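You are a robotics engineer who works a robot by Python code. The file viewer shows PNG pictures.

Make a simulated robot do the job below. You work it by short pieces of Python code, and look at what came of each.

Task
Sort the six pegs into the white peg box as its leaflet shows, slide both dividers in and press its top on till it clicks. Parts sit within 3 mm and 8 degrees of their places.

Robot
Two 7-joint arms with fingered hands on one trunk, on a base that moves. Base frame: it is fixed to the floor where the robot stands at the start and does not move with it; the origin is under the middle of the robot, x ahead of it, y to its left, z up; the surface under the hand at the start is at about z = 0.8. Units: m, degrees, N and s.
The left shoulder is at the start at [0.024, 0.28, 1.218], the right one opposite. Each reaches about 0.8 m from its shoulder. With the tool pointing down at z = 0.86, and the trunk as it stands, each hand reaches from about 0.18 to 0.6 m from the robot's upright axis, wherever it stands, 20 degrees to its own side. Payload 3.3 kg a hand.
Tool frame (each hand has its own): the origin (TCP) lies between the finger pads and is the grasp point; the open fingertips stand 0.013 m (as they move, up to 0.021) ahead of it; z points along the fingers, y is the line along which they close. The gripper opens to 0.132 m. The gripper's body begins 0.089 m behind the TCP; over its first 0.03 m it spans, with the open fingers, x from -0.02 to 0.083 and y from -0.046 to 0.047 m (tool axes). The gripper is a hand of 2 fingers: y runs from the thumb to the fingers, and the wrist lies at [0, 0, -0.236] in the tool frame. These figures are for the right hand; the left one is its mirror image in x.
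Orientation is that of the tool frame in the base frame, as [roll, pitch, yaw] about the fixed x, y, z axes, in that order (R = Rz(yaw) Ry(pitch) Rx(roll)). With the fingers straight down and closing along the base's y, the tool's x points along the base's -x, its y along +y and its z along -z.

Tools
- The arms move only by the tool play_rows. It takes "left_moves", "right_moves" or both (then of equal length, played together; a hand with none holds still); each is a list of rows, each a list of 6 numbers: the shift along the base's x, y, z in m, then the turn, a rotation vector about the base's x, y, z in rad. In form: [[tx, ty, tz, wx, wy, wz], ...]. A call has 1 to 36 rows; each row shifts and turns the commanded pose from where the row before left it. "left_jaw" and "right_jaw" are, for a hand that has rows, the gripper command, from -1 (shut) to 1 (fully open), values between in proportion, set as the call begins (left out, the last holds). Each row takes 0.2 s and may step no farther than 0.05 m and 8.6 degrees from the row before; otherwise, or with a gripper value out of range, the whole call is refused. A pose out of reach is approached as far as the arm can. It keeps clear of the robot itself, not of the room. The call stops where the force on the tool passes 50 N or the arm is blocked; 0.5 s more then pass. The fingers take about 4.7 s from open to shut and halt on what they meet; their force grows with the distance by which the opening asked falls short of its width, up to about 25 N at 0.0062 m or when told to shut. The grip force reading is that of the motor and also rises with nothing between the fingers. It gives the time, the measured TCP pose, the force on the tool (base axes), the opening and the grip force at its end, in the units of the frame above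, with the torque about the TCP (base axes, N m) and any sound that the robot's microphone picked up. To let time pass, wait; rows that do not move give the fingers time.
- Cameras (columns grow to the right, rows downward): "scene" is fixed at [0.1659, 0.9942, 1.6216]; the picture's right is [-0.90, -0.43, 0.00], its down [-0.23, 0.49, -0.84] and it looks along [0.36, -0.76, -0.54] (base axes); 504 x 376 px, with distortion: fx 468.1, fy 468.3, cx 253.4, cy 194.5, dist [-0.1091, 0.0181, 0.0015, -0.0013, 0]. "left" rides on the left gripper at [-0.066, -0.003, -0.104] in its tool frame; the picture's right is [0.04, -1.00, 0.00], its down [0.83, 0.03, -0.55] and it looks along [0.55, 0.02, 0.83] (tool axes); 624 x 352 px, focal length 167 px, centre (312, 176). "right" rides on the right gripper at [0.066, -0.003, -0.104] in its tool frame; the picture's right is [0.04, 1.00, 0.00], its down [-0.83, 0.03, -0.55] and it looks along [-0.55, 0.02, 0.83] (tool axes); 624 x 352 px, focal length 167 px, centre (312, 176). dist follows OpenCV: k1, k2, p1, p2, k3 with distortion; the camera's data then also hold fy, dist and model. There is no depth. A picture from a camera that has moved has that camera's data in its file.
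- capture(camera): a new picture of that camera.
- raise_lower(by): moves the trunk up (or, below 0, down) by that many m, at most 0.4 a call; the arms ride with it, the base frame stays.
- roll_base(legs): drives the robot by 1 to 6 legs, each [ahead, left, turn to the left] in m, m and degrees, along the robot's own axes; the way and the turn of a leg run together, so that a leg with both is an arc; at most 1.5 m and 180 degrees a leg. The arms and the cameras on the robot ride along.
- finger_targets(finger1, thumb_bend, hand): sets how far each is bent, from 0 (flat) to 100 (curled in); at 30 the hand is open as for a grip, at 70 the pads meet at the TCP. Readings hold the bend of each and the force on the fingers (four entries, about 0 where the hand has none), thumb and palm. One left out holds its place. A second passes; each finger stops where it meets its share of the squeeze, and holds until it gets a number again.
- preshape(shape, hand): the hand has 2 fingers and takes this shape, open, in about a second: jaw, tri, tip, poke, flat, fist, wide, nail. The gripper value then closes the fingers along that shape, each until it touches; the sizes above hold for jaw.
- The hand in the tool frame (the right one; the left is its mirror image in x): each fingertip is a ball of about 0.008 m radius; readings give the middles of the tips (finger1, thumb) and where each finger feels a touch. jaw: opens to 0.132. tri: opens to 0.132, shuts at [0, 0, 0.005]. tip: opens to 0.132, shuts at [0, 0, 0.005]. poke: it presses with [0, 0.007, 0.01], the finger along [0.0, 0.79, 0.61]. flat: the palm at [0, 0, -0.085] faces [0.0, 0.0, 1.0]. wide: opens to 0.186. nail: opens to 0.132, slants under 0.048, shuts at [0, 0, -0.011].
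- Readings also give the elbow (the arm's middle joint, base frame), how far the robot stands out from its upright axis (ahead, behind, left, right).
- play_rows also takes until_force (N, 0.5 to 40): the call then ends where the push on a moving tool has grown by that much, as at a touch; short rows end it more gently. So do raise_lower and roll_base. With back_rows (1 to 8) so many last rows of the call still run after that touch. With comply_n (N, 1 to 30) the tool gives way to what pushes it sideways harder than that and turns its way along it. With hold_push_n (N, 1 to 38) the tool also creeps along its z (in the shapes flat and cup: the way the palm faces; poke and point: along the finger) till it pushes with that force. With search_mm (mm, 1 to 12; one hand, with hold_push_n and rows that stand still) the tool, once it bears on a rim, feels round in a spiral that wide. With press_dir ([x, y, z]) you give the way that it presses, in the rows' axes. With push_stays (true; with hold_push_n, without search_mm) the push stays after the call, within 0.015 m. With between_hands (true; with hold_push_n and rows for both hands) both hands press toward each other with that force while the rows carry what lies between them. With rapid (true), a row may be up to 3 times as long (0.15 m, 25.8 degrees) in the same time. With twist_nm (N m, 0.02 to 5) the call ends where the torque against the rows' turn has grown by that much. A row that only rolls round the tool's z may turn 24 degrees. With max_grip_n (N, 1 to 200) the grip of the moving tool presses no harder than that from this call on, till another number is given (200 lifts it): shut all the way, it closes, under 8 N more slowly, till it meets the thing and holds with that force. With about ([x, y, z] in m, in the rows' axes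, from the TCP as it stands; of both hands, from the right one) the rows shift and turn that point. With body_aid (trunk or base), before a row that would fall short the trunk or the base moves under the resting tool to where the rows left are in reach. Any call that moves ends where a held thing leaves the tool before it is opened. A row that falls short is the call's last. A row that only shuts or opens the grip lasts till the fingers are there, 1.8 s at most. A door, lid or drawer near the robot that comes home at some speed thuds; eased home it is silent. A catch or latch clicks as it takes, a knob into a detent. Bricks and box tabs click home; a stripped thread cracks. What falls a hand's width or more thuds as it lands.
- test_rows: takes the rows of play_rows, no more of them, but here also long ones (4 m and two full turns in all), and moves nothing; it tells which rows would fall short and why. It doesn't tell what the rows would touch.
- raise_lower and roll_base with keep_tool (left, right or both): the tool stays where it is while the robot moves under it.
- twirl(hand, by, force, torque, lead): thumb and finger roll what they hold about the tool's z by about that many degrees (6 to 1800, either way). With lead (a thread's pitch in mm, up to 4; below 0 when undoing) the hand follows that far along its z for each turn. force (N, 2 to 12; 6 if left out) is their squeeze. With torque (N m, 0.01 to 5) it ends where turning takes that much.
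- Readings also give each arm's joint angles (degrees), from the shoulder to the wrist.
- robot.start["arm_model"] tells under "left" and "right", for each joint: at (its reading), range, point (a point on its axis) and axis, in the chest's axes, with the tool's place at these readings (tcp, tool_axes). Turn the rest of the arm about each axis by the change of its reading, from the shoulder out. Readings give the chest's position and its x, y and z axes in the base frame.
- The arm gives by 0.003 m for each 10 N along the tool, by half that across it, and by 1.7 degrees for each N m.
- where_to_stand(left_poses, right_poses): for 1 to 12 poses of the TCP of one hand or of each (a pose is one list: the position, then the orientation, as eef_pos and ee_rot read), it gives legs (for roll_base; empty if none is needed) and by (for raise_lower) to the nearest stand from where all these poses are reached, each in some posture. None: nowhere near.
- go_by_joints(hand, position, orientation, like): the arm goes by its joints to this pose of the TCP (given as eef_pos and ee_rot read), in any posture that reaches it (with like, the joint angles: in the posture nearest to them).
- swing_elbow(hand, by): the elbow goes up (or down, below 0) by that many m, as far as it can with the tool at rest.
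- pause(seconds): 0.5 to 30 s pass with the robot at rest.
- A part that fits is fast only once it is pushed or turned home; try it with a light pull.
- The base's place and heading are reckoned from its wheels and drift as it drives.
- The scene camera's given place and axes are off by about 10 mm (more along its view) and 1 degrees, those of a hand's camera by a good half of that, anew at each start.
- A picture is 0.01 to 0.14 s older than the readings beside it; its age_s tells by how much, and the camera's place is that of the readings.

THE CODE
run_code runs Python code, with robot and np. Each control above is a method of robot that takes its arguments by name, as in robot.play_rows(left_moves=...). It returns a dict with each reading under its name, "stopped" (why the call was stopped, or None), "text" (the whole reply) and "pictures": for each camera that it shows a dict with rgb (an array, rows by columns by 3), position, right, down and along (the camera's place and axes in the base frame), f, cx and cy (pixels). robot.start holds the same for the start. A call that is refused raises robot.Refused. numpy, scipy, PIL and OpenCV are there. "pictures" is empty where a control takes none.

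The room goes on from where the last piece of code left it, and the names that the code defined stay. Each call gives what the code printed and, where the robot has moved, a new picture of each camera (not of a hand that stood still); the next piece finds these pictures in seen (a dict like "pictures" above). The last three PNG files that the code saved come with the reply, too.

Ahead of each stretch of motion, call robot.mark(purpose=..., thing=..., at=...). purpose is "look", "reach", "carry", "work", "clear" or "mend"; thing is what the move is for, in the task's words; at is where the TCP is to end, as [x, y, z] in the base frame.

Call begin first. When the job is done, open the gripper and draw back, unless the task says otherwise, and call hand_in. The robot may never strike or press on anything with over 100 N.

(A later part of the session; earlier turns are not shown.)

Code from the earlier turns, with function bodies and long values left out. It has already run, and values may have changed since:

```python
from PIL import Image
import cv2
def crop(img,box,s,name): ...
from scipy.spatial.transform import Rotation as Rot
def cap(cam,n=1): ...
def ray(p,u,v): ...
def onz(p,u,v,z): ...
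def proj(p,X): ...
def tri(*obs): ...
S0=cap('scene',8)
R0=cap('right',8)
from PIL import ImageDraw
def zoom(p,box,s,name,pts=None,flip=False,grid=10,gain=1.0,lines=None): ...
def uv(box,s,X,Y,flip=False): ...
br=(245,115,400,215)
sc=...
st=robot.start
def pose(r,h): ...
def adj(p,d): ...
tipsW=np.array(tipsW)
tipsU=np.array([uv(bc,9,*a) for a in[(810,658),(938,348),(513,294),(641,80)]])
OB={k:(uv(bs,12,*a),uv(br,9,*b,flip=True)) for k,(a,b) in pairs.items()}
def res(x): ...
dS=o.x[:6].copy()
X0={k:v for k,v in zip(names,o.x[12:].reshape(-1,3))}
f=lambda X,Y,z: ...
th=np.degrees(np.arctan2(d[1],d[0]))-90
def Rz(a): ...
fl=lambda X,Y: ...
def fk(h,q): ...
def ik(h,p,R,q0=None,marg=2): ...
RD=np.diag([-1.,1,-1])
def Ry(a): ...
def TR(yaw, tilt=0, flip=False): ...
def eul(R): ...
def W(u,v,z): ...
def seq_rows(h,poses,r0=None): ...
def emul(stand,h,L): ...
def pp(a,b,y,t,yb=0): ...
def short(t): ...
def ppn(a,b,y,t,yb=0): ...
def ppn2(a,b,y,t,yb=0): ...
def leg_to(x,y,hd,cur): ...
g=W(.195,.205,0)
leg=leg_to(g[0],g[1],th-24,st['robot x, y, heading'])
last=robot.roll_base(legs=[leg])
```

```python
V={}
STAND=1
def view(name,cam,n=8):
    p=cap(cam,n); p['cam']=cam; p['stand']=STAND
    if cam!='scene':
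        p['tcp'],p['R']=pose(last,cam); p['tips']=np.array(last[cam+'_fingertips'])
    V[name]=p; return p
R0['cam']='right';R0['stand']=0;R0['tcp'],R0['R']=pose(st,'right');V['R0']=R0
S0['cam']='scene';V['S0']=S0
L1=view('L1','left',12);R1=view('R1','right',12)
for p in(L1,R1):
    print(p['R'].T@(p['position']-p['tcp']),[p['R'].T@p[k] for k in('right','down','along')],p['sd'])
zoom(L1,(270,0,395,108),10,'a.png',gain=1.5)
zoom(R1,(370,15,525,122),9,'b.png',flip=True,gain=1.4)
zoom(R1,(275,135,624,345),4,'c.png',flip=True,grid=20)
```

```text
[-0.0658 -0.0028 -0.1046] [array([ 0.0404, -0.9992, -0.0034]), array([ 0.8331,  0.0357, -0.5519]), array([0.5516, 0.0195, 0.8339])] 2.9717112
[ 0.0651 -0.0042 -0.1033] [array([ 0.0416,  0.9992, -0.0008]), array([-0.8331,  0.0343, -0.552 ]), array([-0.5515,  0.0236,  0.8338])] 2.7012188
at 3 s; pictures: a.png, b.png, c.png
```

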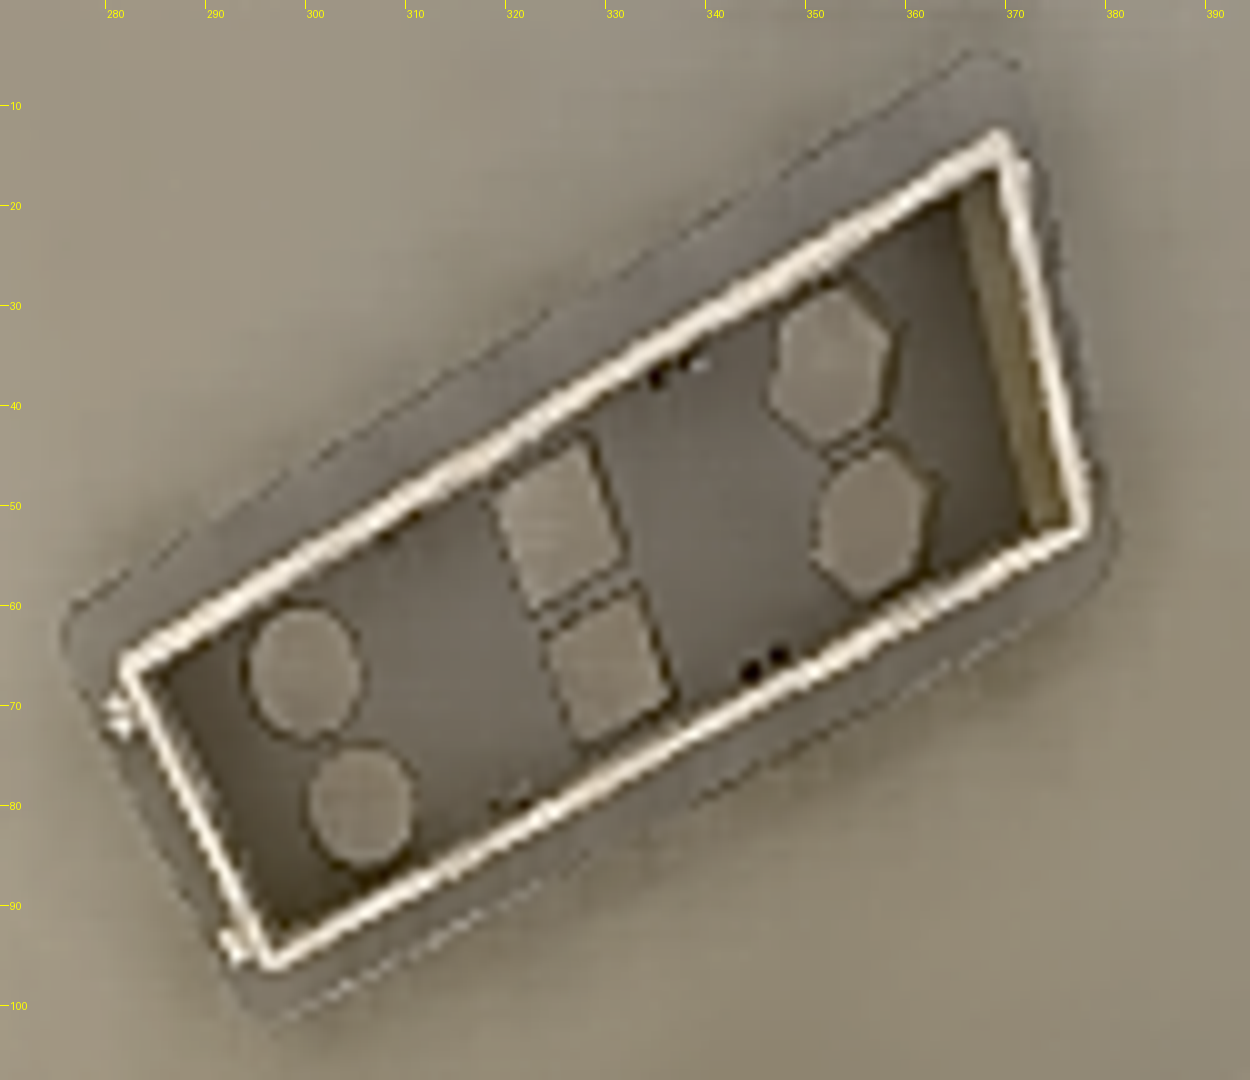

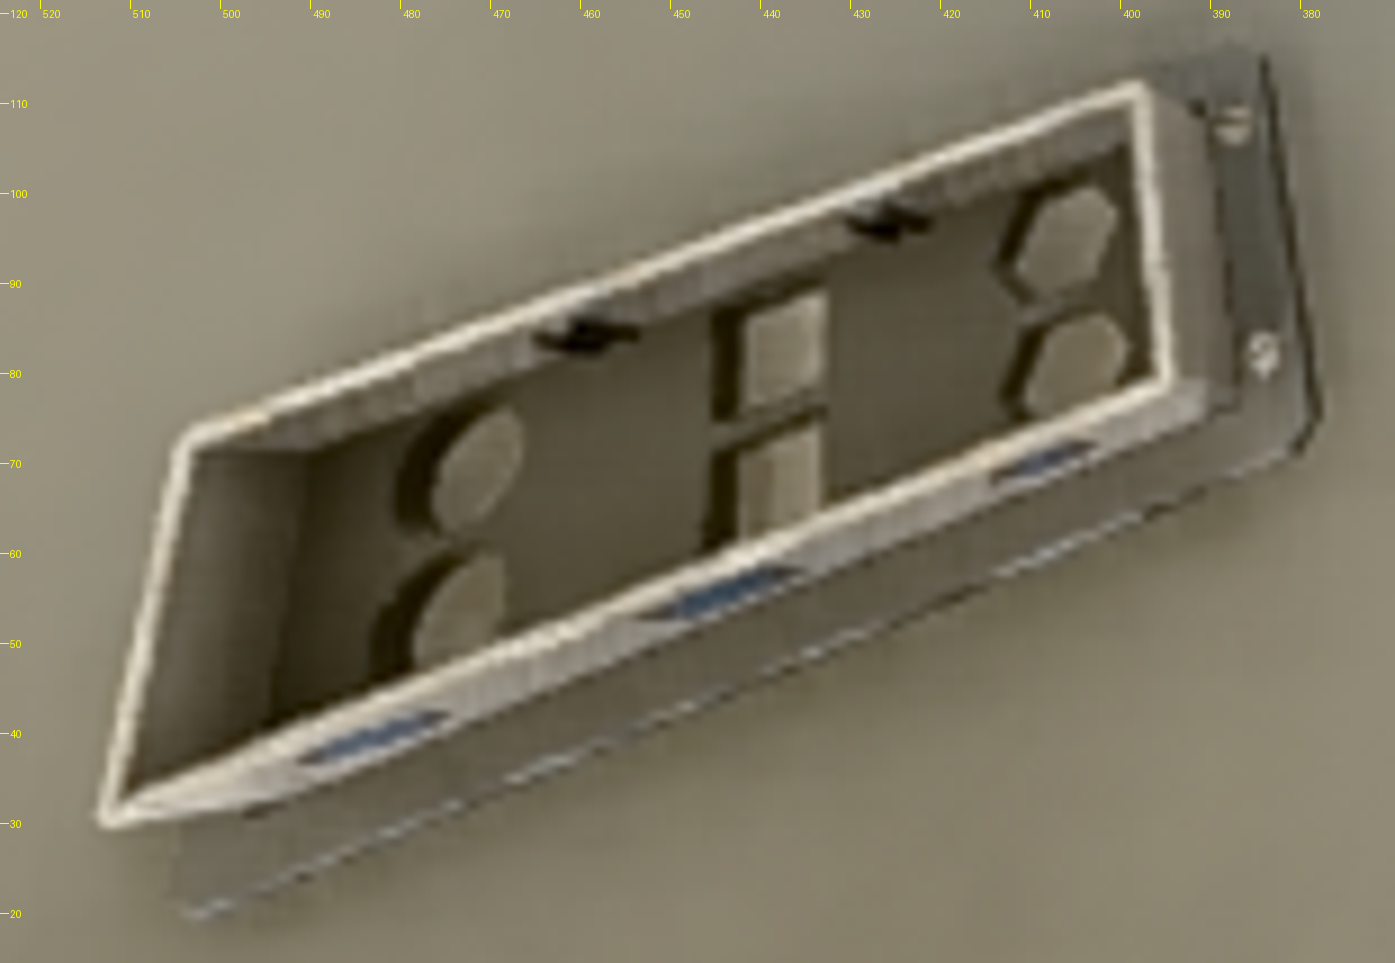

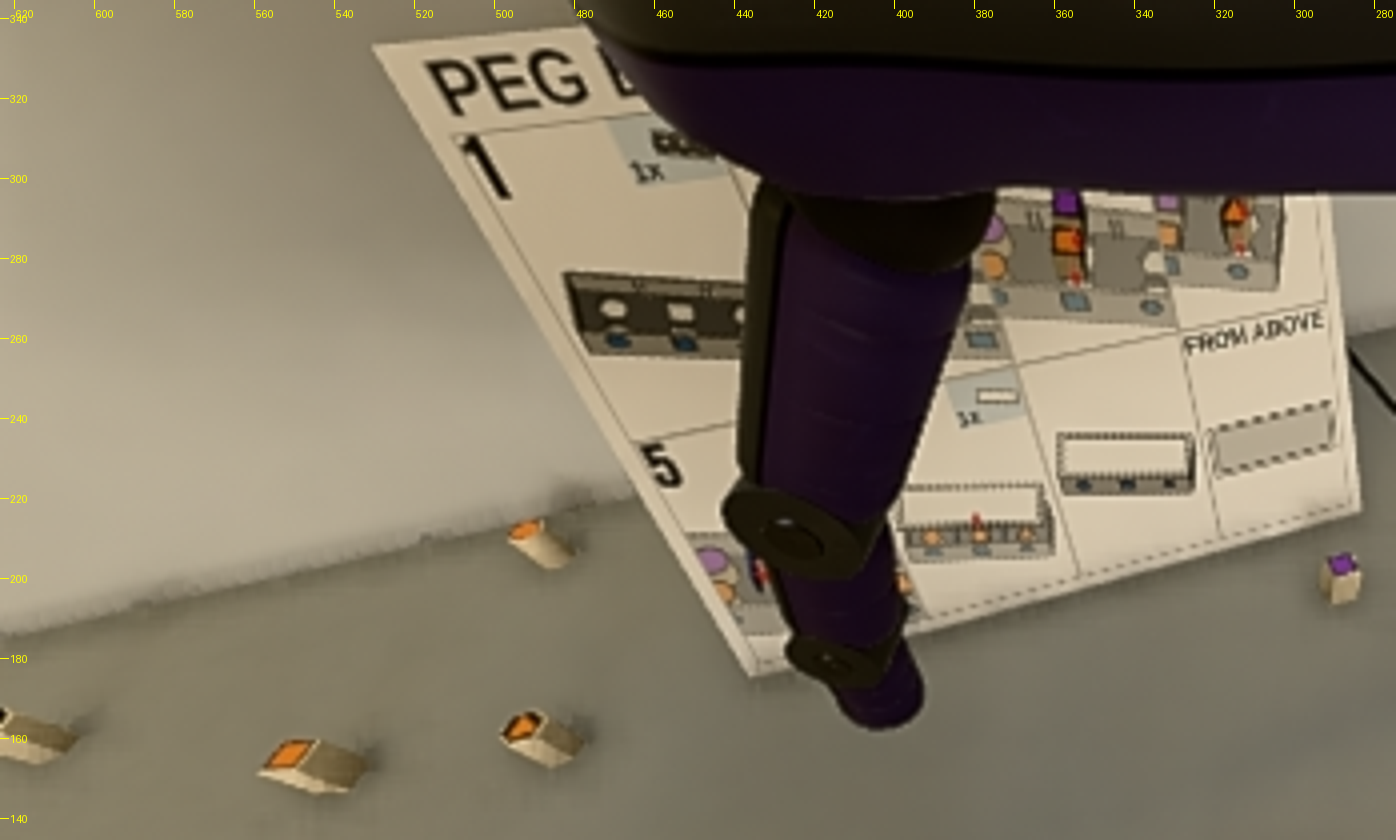

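```python
ba=(270,0,395,108); bb=(370,15,525,122)
PT={}
def add(vn,box,s,flip,d):
    for k,xy in d.items(): PT.setdefault(k,{})[vn]=uv(box,s,*xy,flip=flip)
add('L1',ba,10,False,dict(BL=(128,664),BR=(998,141),FR=(1083,526),FL=(272,962),hrb=(304,674),hrf=(361,807),hsb=(559,522),hsf=(608,666),hhb=(832,365),hhf=(872,521)))
add('R1',bb,9,True,dict(BL=(186,441),BR=(1137,90),FR=(1165,386),FL=(107,819),hsb=(770,352)))
add('R1',(275,135,624,345),4,True,{'or':(525,530),'oh':(521,727),'os':(289,755),'ps':(1343,564)})
for k in('FL','FR','BR','BL','hsb'):
    X,e=tri(*[(V[v],*PT[k][v]) for v in PT[k]]); print(k,Rz(-th)@X,e[0])
def rect(p,c,half,z,name,res=8000,gain=1.4,lines=None,yaw=None):
    # view from above in the table frame: up = +u, left = +v
    yaw=th if yaw is None else yaw
    nu,nv=int(2*half[0]*res),int(2*half[1]*res)
    uu=c[0]+half[0]-(np.arange(nu)+.5)/res; vv=c[1]+half[1]-(np.arange(nv)+.5)/res
    U,Vv=np.meshgrid(uu,vv,indexing='ij')
    X=np.stack([U,Vv,np.full_like(U,z)],-1).reshape(-1,3)@Rz(yaw).T
    q=proj(p,X).reshape(nu,nv,2).astype(np.float32)
    a=cv2.remap(p['rgb'],q[...,0],q[...,1],cv2.INTER_CUBIC)
    a=(255*(a/255.)**(1/gain)).astype(np.uint8)
    im=Image.fromarray(a); d=ImageDraw.Draw(im)
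    for k in range(int(np.ceil((c[0]-half[0])*100)),int(np.floor((c[0]+half[0])*100))+1):
        Y=(c[0]+half[0]-k/100)*res; d.line([(0,Y),(10,Y)],fill='yellow'); d.text((12,Y-5),'%d'%(k*10),fill='yellow')
    for k in range(int(np.ceil((c[1]-half[1])*100)),int(np.floor((c[1]+half[1])*100))+1):
        Xx=(c[1]+half[1]-k/100)*res; d.line([(Xx,0),(Xx,10)],fill='yellow'); d.text((Xx+2,10),'%d'%(k*10),fill='yellow')
    for L in (lines or []): d.line([((c[1]+half[1]-v)*res,(c[0]+half[0]-u)*res) for u,v in L],fill=(0,255,0))
    if name: im.save(name)
    return im
zoom(L1,(115,62,225,160),10,'a.png',gain=1.5)
a=Image.new('RGB',(1500,800))
zoom(L1,(403,0,478,55),10,'t.png',gain=1.6); a.paste(Image.open('t.png'),(0,0))
zoom(R1,(295,73,355,130),12,'t.png',flip=True,gain=1.6); a.paste(Image.open('t.png'),(760,0)); a.save('b.png')
zoom(R1,(470,138,624,222),10,'c.png',flip=True)
import os; os.remove('t.png')
```

```text
FL [0.5059 0.2246 0.8338] 0.0010808402678450328
FR [0.5045 0.0628 0.8414] 0.0015570058112331872
BR [0.5584 0.0628 0.839 ] 0.002653372235748454
BL [0.5606 0.2247 0.8328] 0.002204526560295925
hsb [0.5448 0.1429 0.8122] 0.0025675969003537387
at 3 s; pictures: a.png, b.png, c.png
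```

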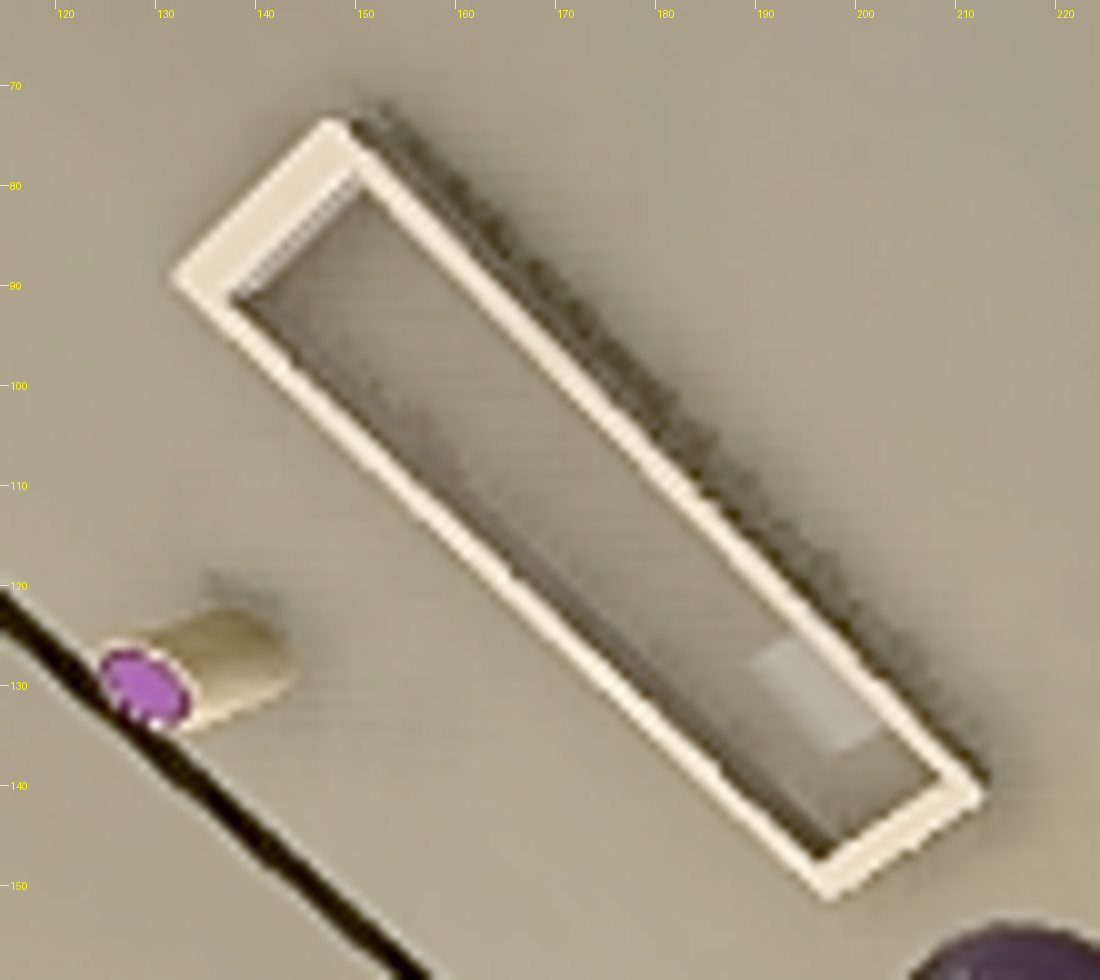

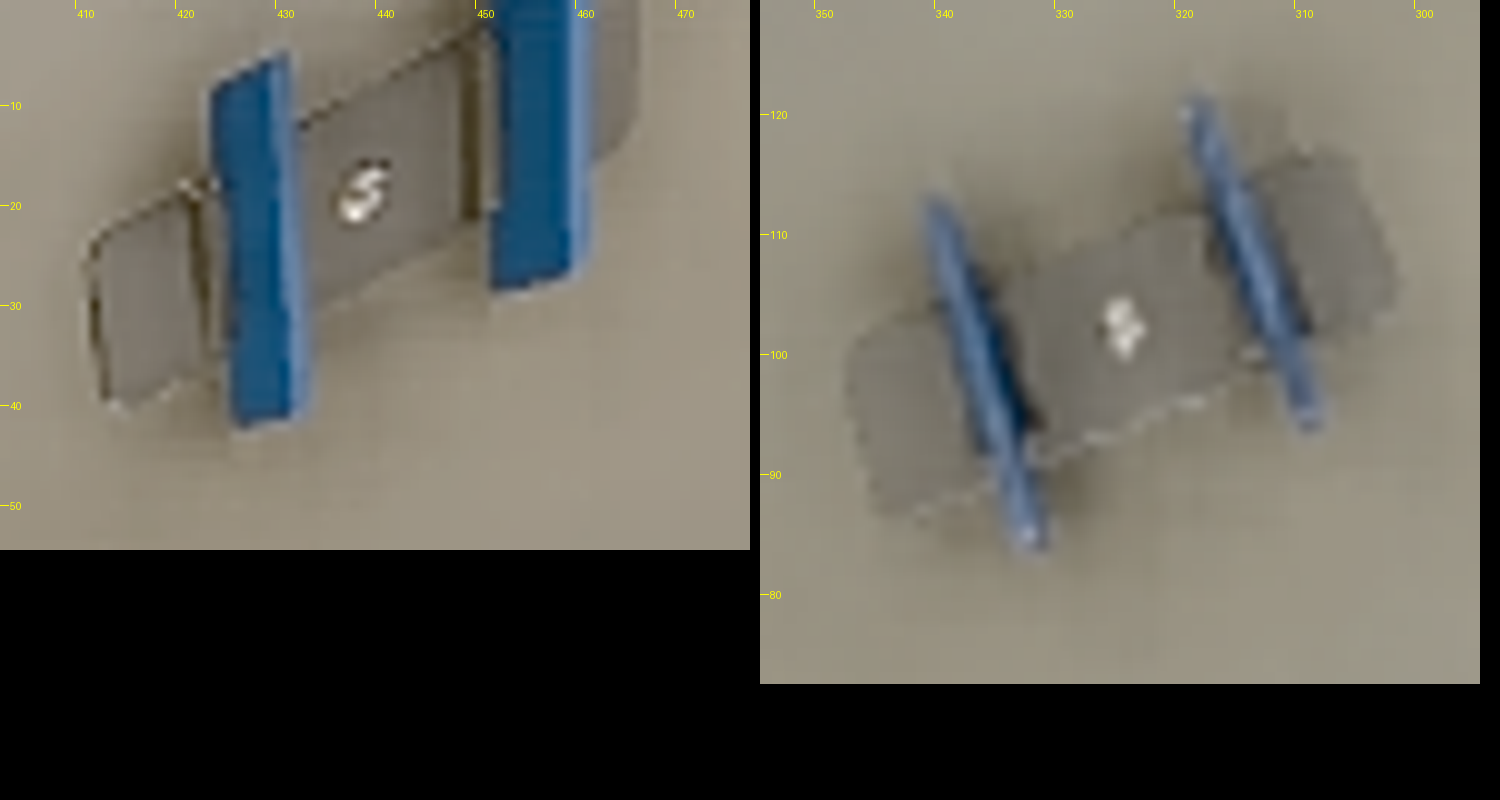

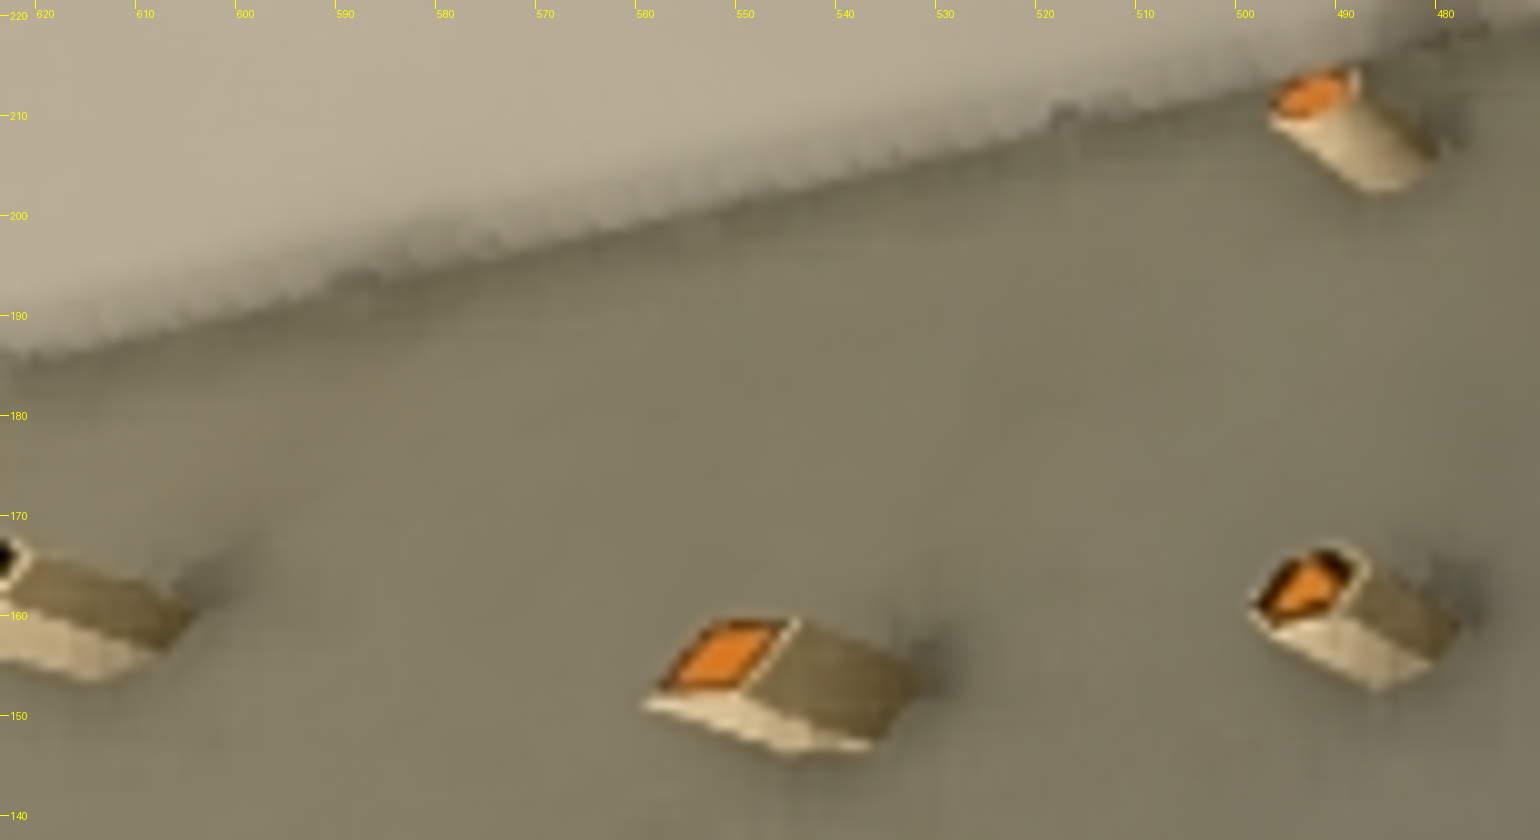

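```python
from scipy.ndimage import map_coordinates, gaussian_filter1d
add('L1',(115,62,225,160),10,False,dict(l1=(331,116),l2=(168,275),l3=(828,903),l4=(988,795),pr=(145,688)))
add('L1',(403,0,478,55),10,False,dict(scr=(365,191),d1b=(283,54),d1f=(302,413),d2f=(580,265)))
add('R1',(295,73,355,130),12,True,dict(scr=(1123-760,327),d1b=(933-760,200),d1f=(1036-760,551),d2b=(1192-760,97),d2f=(1312-760,432)))
add('R1',(470,138,624,222),10,True,{'or':(1311,95),'oh':(1303,586),'os':(722,656)})
for k in OB: PT.setdefault(k,{})['S0']=OB[k][0]; PT[k]['R0']=OB[k][1]
for k in('l1','l2','ph'): PT.setdefault(k,{})['S0']=sc[k]
add('R0',br,9,True,dict(scr=(1128,679)))
def samp(img,pts):
    return np.stack([map_coordinates(img[...,c].astype(np.float32),[pts[...,1],pts[...,0]],order=1,mode='nearest') for c in range(3)],-1)
def edge_at(img,pts,nrm,rng=2.5,w=None):
    s=np.arange(-rng-1.5,rng+1.5001,.1)
    tan=np.stack([-nrm[:,1],nrm[:,0]],1)
    I=sum(samp(img,(pts+o*tan)[:,None]+s[None,:,None]*nrm[:,None]) for o in(-.5,0,.5))/3
    G=gaussian_filter1d(I,5,axis=1,order=1)*10
    g=np.linalg.norm(G,axis=2) if w is None else G@np.array(w,float)
    g[:,np.abs(s)>rng]=-1e9
    i=g.argmax(1); ok=np.abs(s[i])<rng-.05
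    return pts+s[i][:,None]*nrm, g.max(1)*ok
def circ_edges(p,c,r,a0,a1,n=20,rng=3):
    a=np.radians(np.linspace(a0,a1,n)); nr=np.stack([np.cos(a),-np.sin(a)],1)
    return edge_at(p['rgb'],np.array(c)+r*nr,nr,rng)[0]
TIP={}
TIP['L1']=[circ_edges(L1,(217,165),11.5,-25,130),circ_edges(L1,(421,158.5),11.5,55,205)]
TIP['R0']=[circ_edges(R0,(403,173),11,55,205),circ_edges(R0,(225,167),11,-25,130)]
a=Image.new('RGB',(1200,1200))
for j,(vn,i) in enumerate([('L1',0),('L1',1),('R0',1),('R0',0)]):
    c=TIP[vn][i].mean(0).astype(int)
    zoom(V[vn],(c[0]-25,c[1]-12,c[0]+25,c[1]+38),12,'t.png',pts=TIP[vn][i],gain=1.8); a.paste(Image.open('t.png'),(600*(j%2),600*(j//2)))
    p=V[vn]; print(proj(p,p['tcp']+p['R']@[0,.074*(1-2*i),.005]))
a.save('a.png'); os.remove('t.png')
```

```text
[[215.5808 172.1262]]
[[409.3757 165.0366]]
[[214.9717 164.1607]]
[[408.8052 171.2797]]
at 3 s; pictures: a.png
```

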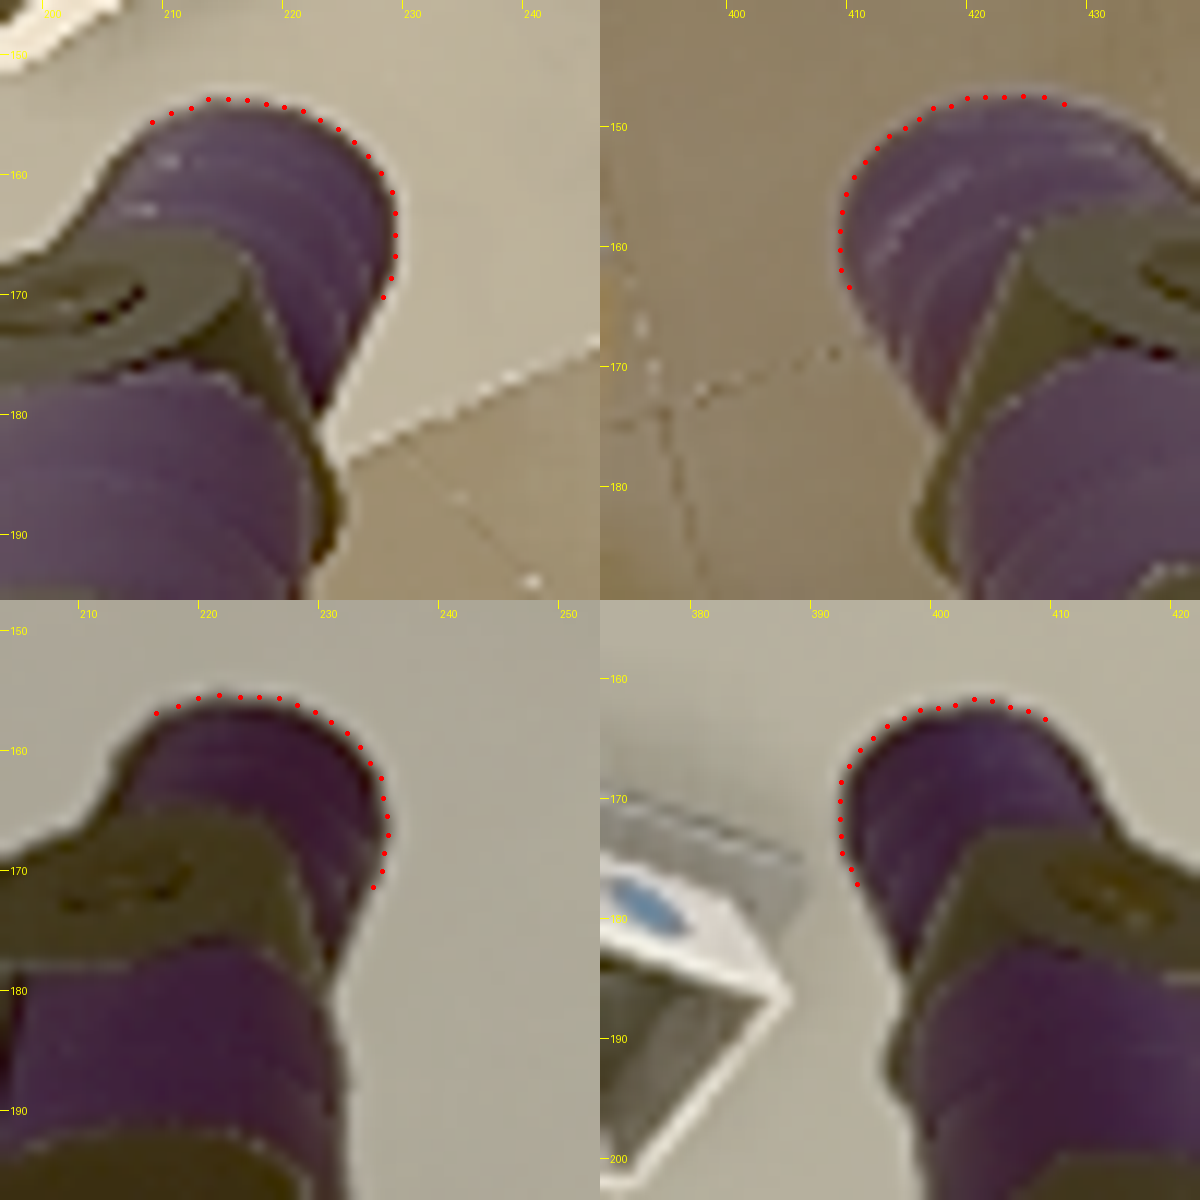

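```python
def rv(r): return cv2.Rodrigues(np.array(r,float))[0]
RT=Rz(th)
MP={'left':np.array([-.0657,-.0031,-.1042]),'right':np.array([.0657,-.0031,-.1042])}
def axes(p): return np.stack([p['right'],p['down'],p['along']],1)
def orth(M): u,_,v=np.linalg.svd(M); return u@v
MR={'left':orth(np.array([[.041,-.9992,-.002],[.833,.035,-.552],[.5516,.0215,.8338]]).T),'right':orth(np.array([[.041,.9992,.0],[-.833,.035,-.552],[-.5516,.0225,.8338]]).T)}
PR={}; PV={}
def par(n,v,sig=None,mean=None):
    v=np.atleast_1d(np.array(v,float)); PV[n]=v.copy(); PR[n]=(v.copy() if mean is None else np.atleast_1d(np.array(mean,float)),np.broadcast_to(1. if sig is None else sig,v.shape).astype(float))
par('m_left',np.zeros(6),[.006]*3+[.011]*3); par('m_right',np.zeros(6),[.006]*3+[.011]*3); par('m_scene',dS,[.012]*3+[.018]*3,np.zeros(6))
par('st0',np.zeros(6),[.006,.006,.0003,.001,.001,.012]); par('st1',np.zeros(6),1e-6); par('pp',[-.5,-.5],.3)
def toolpose(vn,P):
    p=V[vn]; h=p['cam']
    if 'Rc' not in p:
        p['Rc']=orth(axes(p))@MR[h].T; p['tc']=p['position']-p['Rc']@MP[h]
    e=P.get('v_'+vn,np.zeros(6)); R=rv(e[3:])@p['Rc']; t=p['tc']+e[:3]
    s=P['st%d'%p['stand']]; Q=rv(s[3:]); c=np.array([.25,.128,0])
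    return Q@(t-c)+c+s[:3],Q@R
def camof(vn,P=None):
    P=P or PV; p=V[vn]; h=p['cam']
    if h=='scene':
        q=adj(p,P['m_scene']); s=P['st0']; Q=rv(s[3:]); c=np.array([.25,.128,0])
        q['position']=Q@(q['position']-c)+c+s[:3]
        for k in('right','down','along'): q[k]=Q@q[k]
        return q
    t,R=toolpose(vn,P); m=P['m_'+h]; A=R@rv(m[3:])@MR[h]
    return dict(rgb=p['rgb'],f=p['f'],cx=p['cx']+P['pp'][0],cy=p['cy']+P['pp'][1],position=t+R@(MP[h]+m[:3]),right=A[:,0],down=A[:,1],along=A[:,2],t=t,R=R)
def addv(vn): par('v_'+vn,np.zeros(6),[.0004]*3+[.0015]*3)
for vn in('R0','R1','L1'): addv(vn)
par('box',[.532,.145,0]); par('rim',[.027,.081,.837]); par('plate',[.0115,.054,.816]); par('ztab',.8,.01); par('hpeg',.03,.01)
def boxW(P,L):
    b=P['box']; return (np.atleast_2d(L)@rv([0,0,b[2]]).T+[b[0],b[1],0])@RT.T
PEGS=['or','pr','os','ps','oh','ph']
for k in PEGS: par(k,list((RT.T@X0[k])[:2])+[0])
par('lid',[.582,.5,.07]); par('lidd',[.082,.028,.011])
for k in('d1b','d1f','d2b','d2f'): par(k,RT.T@X0[k])
par('scr',[.495,-.047,.81])
def point(k,P):
    if k in('FL','FR','BR','BL'):
        r=P['rim']; return boxW(P,[r[0]*(1 if k[0]=='B' else -1),r[1]*(1 if k[1]=='L' else -1),r[2]])[0]
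    if k[0]=='h' and len(k)==3:
        r=P['plate']; return boxW(P,[r[0]*(1 if k[2]=='b' else -1),r[1]*{'r':1,'s':0,'h':-1}[k[1]],r[2]])[0]
    if k in PEGS: return RT@[P[k][0],P[k][1],P['ztab'][0]+P['hpeg'][0]]
    if k in('l1','l2','l3','l4'):
        l=P['lid'];d=P['lidd']; s={'l1':(1,-1),'l2':(1,1),'l3':(-1,1),'l4':(-1,-1)}[k]
        return RT@(rv([0,0,l[2]])@[s[0]*d[0],s[1]*d[1],0]+[l[0],l[1],P['ztab'][0]+d[2]])
    return RT@P[k]
def rays(c,q):
    d=c['along']+((q[:,0]-c['cx'])/c['f'])[:,None]*c['right']+((q[:,1]-c['cy'])/c['f'])[:,None]*c['down']
    return d/np.linalg.norm(d,axis=1)[:,None]
par('tip',[.074,.005,.008],[.0003,.0004,.0004])
EX={}   # extra residual functions per view
def resv(vn,P):
    c=camof(vn,P); e=[]
    ks=[k for k in PT if vn in PT[k]]
    if ks: e.append((proj(c,np.array([point(k,P) for k in ks]))-[PT[k][vn] for k in ks]).ravel()/.4)
    if vn in TIP:
        for i,q in enumerate(TIP[vn]):
            C=c['t']+c['R']@[0,P['tip'][0]*(1-2*i),P['tip'][1]]-c['position']
            e.append((np.linalg.norm(np.cross(rays(c,q),C),axis=1)-P['tip'][2])/.0004)
    if vn=='S0':
        s=P['st0']; cc=np.array([.25,.128,0]); e.append((proj(c,(tipsW-cc)@rv(s[3:]).T+cc+s[:3])-tipsU).ravel()/.6)
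    for f_ in EX.get(vn,{}).values(): e.append(f_(c,P))
    return np.concatenate(e) if e else np.zeros(0)
class Track(dict):
    def __getitem__(s,k): s.used.add(k); return dict.__getitem__(s,k)
    def get(s,k,d=None): s.used.add(k); return dict.get(s,k,d)
SD={}
def solve(views=None,free=None,it=8,verb=True):
    views=views or list(V); use={}
    for vn in views:
        T=Track(PV); T.used=set(); resv(vn,T); use[vn]=[k for k in T.used if k in PV and (free is None or k in free)]
    names=sorted(set(sum(use.values(),[]))); off={}; n=0
    for k in names: off[k]=n; n+=len(PV[k])
    for _ in range(it):
        H=np.zeros((n,n)); g=np.zeros(n)
        for k in names:
            sl=slice(off[k],off[k]+len(PV[k])); w=1/PR[k][1]**2; H[sl,sl]+=np.diag(w); g[sl]+=w*(PV[k]-PR[k][0])
        rms={}
        for vn in views:
            r=resv(vn,PV)
            if not len(r): continue
            rms[vn]=round(float(np.sqrt(np.mean(r**2))),2); J=[];ix=[]
            for k in use[vn]:
                for i in range(len(PV[k])):
                    PV[k][i]+=1e-6; J.append((resv(vn,PV)-r)/1e-6); PV[k][i]-=1e-6; ix.append(off[k]+i)
            if not ix: continue
            J=np.array(J).T; w=1/(1+(r/1.5)**2)
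            H[np.ix_(ix,ix)]+=J.T@(J*w[:,None]); g[ix]+=J.T@(w*r)
        dx=-np.linalg.solve(H,g)
        for k in names: PV[k]+=dx[off[k]:off[k]+len(PV[k])]
    sd=np.sqrt(np.diag(np.linalg.inv(H)))
    for k in names: SD[k]=sd[off[k]:off[k]+len(PV[k])]
    if verb: print(rms)
def show(*ks):
    for k in ks: print(k,(PV[k]*1000).round(1),'+-',(SD.get(k,0*PV[k])*1000).round(1))
solve(it=40)
show(*[k for k in PV])
```

```text
{'R0': 1.02, 'S0': 0.39, 'L1': 0.68, 'R1': 0.22}
m_left [ 6.9  6.9  3.4  1.7  0.4 -8.3] +- [0.6 0.6 0.6 3.1 4.  1.8]
m_right [ 6.8 -3.2 -9.  -2.8 -7.5 -0.7] +- [0.5 0.5 0.7 2.1 2.9 1.6]
m_scene [ -8.6   1.6   8.6 -19.9  -8.9   1.9] +- [3.1 5.  4.6 2.4 2.9 2.3]
st0 [-1.3 -1.  -0.   0.   0.   3.3] +- [1.4 1.3 0.3 0.9 0.9 2.5]
st1 [ 0.  0.  0. -0. -0. -0.] +- [0. 0. 0. 0. 0. 0.]
pp [-486.4 -455.1] +- [272.4 285.8]
v_R0 [-0.1 -0.1  0.1 -0.2  0.1 -0.1] +- [0.4 0.4 0.4 1.4 1.4 1.4]
v_R1 [ 0.1  0.1 -0.  -0.1 -0.3  0.2] +- [0.4 0.4 0.4 1.4 1.4 1.4]
v_L1 [-0.1 -0.1  0.1 -0.4  0.3 -0.6] +- [0.4 0.4 0.4 1.5 1.5 1.4]
box [529.3 150.3   0.5] +- [0.9 0.7 2.8]
rim [ 27.4  81.  836.9] +- [0.2 0.4 1.4]
plate [ 12.5  53.7 811.8] +- [0.3 0.4 1.8]
ztab [798.9] +- [7.1]
hpeg [28.9] +- [7.1]
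or [924.  284.8   0. ] +- [   3.     1.7 1000. ]
pr [602.5 609.1   0. ] +- [   1.8    2.8 1000. ]
os [775.  369.5   0. ] +- [   2.2    1.8 1000. ]
ps [ 692.3 -217.     0. ] +- [   2.     1.9 1000. ]
oh [749.  256.5   0. ] +- [   2.     1.4 1000. ]
ph [860.8 534.3   0. ] +- [   3.4    2.9 1000. ]
lid [579.6 502.9  80.5] +- [1.5 2.2 4.8]
lidd [82.1 28.1 12. ] +- [0.5 0.4 7.2]
d1b [524.5 -27.4 822.2] +- [0.9 0.8 1.8]
d1f [472.9 -27.7 821.1] +- [0.9 0.8 1.9]
d2b [524.6 -70.7 822.7] +- [1.2 0.9 2.3]
d2f [472.3 -70.1 824.3] +- [0.9 0.9 2. ]
scr [499.3 -49.  804.9] +- [1.  0.9 2.2]
tip [74.   5.   8.3] +- [0.3 0.4 0.1]
at 3 s; pictures: none, as the robot has not moved
```

```python
from scipy.spatial.transform import Slerp
def jaw(w): return float(np.clip(2*w/.132-1,-1,1))
def path_rows(p0,R0_,wps,vmax=.2,wmax=36,blend=.03,nmin=2):
    # wps: list of (pos,R); corners are rounded, speed eases in and out
    ps=[np.array(p0)]+[np.array(w[0]) for w in wps]; Rs=Rot.from_matrix([R0_]+[w[1] for w in wps])
    seg=[max(np.linalg.norm(ps[i+1]-ps[i])/vmax,np.degrees((Rs[i+1]*Rs[i].inv()).magnitude())/wmax,1e-4) for i in range(len(wps))]
    T=np.concatenate([[0],np.cumsum(seg)]); N=600; tt=np.linspace(0,T[-1],N)
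    Pp=np.stack([np.interp(tt,T,[p[i] for p in ps]) for i in range(3)],1)
    Q=Slerp(T,Rs)(np.clip(tt,0,T[-1])).as_quat()
    for i in range(1,N):
        if Q[i]@Q[i-1]<0: Q[i]*=-1
    A=np.hstack([Pp,Q])
    if len(wps)>1 and blend>0:
        k=int(min(blend/vmax,seg[0]*.95,seg[-1]*.95)/T[-1]*N)
        if k>0:
            B=np.vstack([2*A[0]-A[k:0:-1],A,2*A[-1]-A[-2:-k-2:-1]])
            A=np.stack([np.convolve(B[:,i],np.ones(2*k+1)/(2*k+1),'valid') for i in range(7)],1)
    need=T[-1]/.2; n=nmin
    while True:
        w=np.minimum(1,np.minimum(np.arange(n)+.6,n-np.arange(n)-.4)/2.2)
        if w.sum()>=need: break
        n+=1
    s=np.concatenate([[0],np.cumsum(w)])/w.sum()*T[-1]
    B=np.stack([np.interp(s,tt,A[:,i]) for i in range(7)],1); RR=Rot.from_quat(B[:,3:])
    return [[float(a) for a in list(B[i+1,:3]-B[i,:3])+list((RR[i+1]*RR[i].inv()).as_rotvec())] for i in range(n)]
def brief(r,h):
    p,R=pose(r,h); 
    print(h,'t',r['t'],'T',((RT.T@p)*1000).round(1),'rot',eul(RT.T@R@RD.T).round(1),'F',(RT.T@r[h+'_ft_force']).round(1),'w',r[h+'_grip_width'],'gf',r[h+'_grip_force'],'ff',r[h+'_finger forces'],'stop',r['stopped'])
    print('   tips',r[h+'_fingertips'],'q',r[h+'_joint angles'],'chest',r['chest position'])
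    known=('t:','left_','right_','trunk','robot x','stands','chest')
    for l in r['text'].split('\n'):
        if (not l.startswith(known)) or 'touch' in l or 'mean' in l: print('   >',l)
def go(h,wps,w=None,vmax=.2,wmax=36,blend=.03,nmin=2,test=True,dry=False,**kw):
    global last
    p,R=pose(last,h); rows=path_rows(p,R,wps,vmax,wmax,blend,nmin)
    assert len(rows)<=36,len(rows)
    if test or dry:
        t=robot.test_rows(**{h+'_moves':rows})['text']
        if dry: print(len(rows),t); return
        if not t.startswith('every'): raise RuntimeError(t)
    a={h+'_moves':rows}
    if w is not None: a[h+'_jaw']=jaw(w)
    last=robot.play_rows(**a,**kw); brief(last,h); return last
def mark(pu,thing,at): robot.mark(purpose=pu,thing=thing,at=[float(a) for a in at])
Ror=TR(th-12,27)
hov=W(.905,.288,.885)
go('left',[(W(.76,.29,.96),TR(th-15,22)),(hov,Ror),(W(.92,.286,.829),Ror)],dry=True)
mark('reach','orange round peg',W(.92,.286,.829))
go('left',[(W(.76,.29,.96),TR(th-15,22))],w=.05)
```

```text
16 every row is in reach
left fingertips at the last pose, as now bent (base frame): [[1.002, 0.036, 0.826], [0.926, -0.091, 0.826]]
left t 6.1 T [759.4 290.9 961.3] rot [ -0.3 -22.  -14.9] F [-0.6 -0.5 -1. ] w 0.0497 gf 0.0 ff [0.1, 0.0, 0.0, 0.0, 0.0, 0.0] stop None
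   tips [[-0.0006, 0.0324, 0.0048], [-0.0002, -0.0327, 0.0046]] q [118.4, 38.8, -124.3, 107.6, -61.9, -6.3, -105.2] chest [0.259, 0.1207, 1.2178]
   > left joints allow a turn about the tool's z of: [70.0, -280.0]
at 6 s; pictures: scene, left
```

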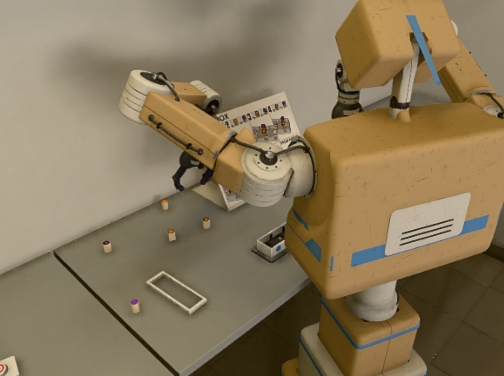

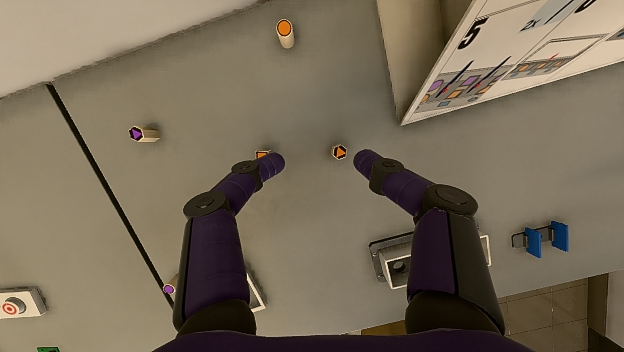

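```python
L2=view('L2','left',10); addv('L2')
c=camof('L2'); print(RT.T@V['L2']['tc'],RT.T@V['L2']['tcp'],eul(RT.T@V['L2']['Rc']@RD.T))
def tiles(items,name,cols=3,half=20,s=12,gain=1.3):
    n=len(items); a=Image.new('RGB',(2*half*s*min(cols,n),2*half*s*((n+cols-1)//cols))); out=[]
    for j,it in enumerate(items):
        p,cc=it[0],it[1]; H,W_=p['rgb'].shape[:2]
        x0=int(np.clip(cc[0]-half,0,W_-2*half)); y0=int(np.clip(cc[1]-half,0,H-2*half)); b=(x0,y0,x0+2*half,y0+2*half)
        zoom(p,b,s,'/tmp/t.bmp',gain=gain,**(it[2] if len(it)>2 else {})); a.paste(Image.open('/tmp/t.bmp'),(2*half*s*(j%cols),2*half*s*(j//cols))); out.append(b)
    a.save(name)
    def back(X,Y):
        j=int(X//(2*half*s))+cols*int(Y//(2*half*s)); return uv(out[j],s,X%(2*half*s),Y%(2*half*s))
    return back
bk=tiles([(L2,proj(c,point(k,PV))[0],dict(pts=proj(c,point(k,PV)))) for k in('or','oh','ph','os','pr','BL')],'a.png')
zoom(L2,(175,135,500,305),4,'b.png',gain=1.8,pts=proj(c,[point(k,PV) for k in('BL','BR','FL','FR')]))
zoom(cap('scene',3),(155,135,235,215),12,'c.png',gain=1.6)
```

```text
[0.7586 0.2917 0.962 ] [0.7594 0.2909 0.9613] [ -0.2437 -21.9805 -14.961 ]
at 6 s; pictures: a.png, b.png, c.png
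```

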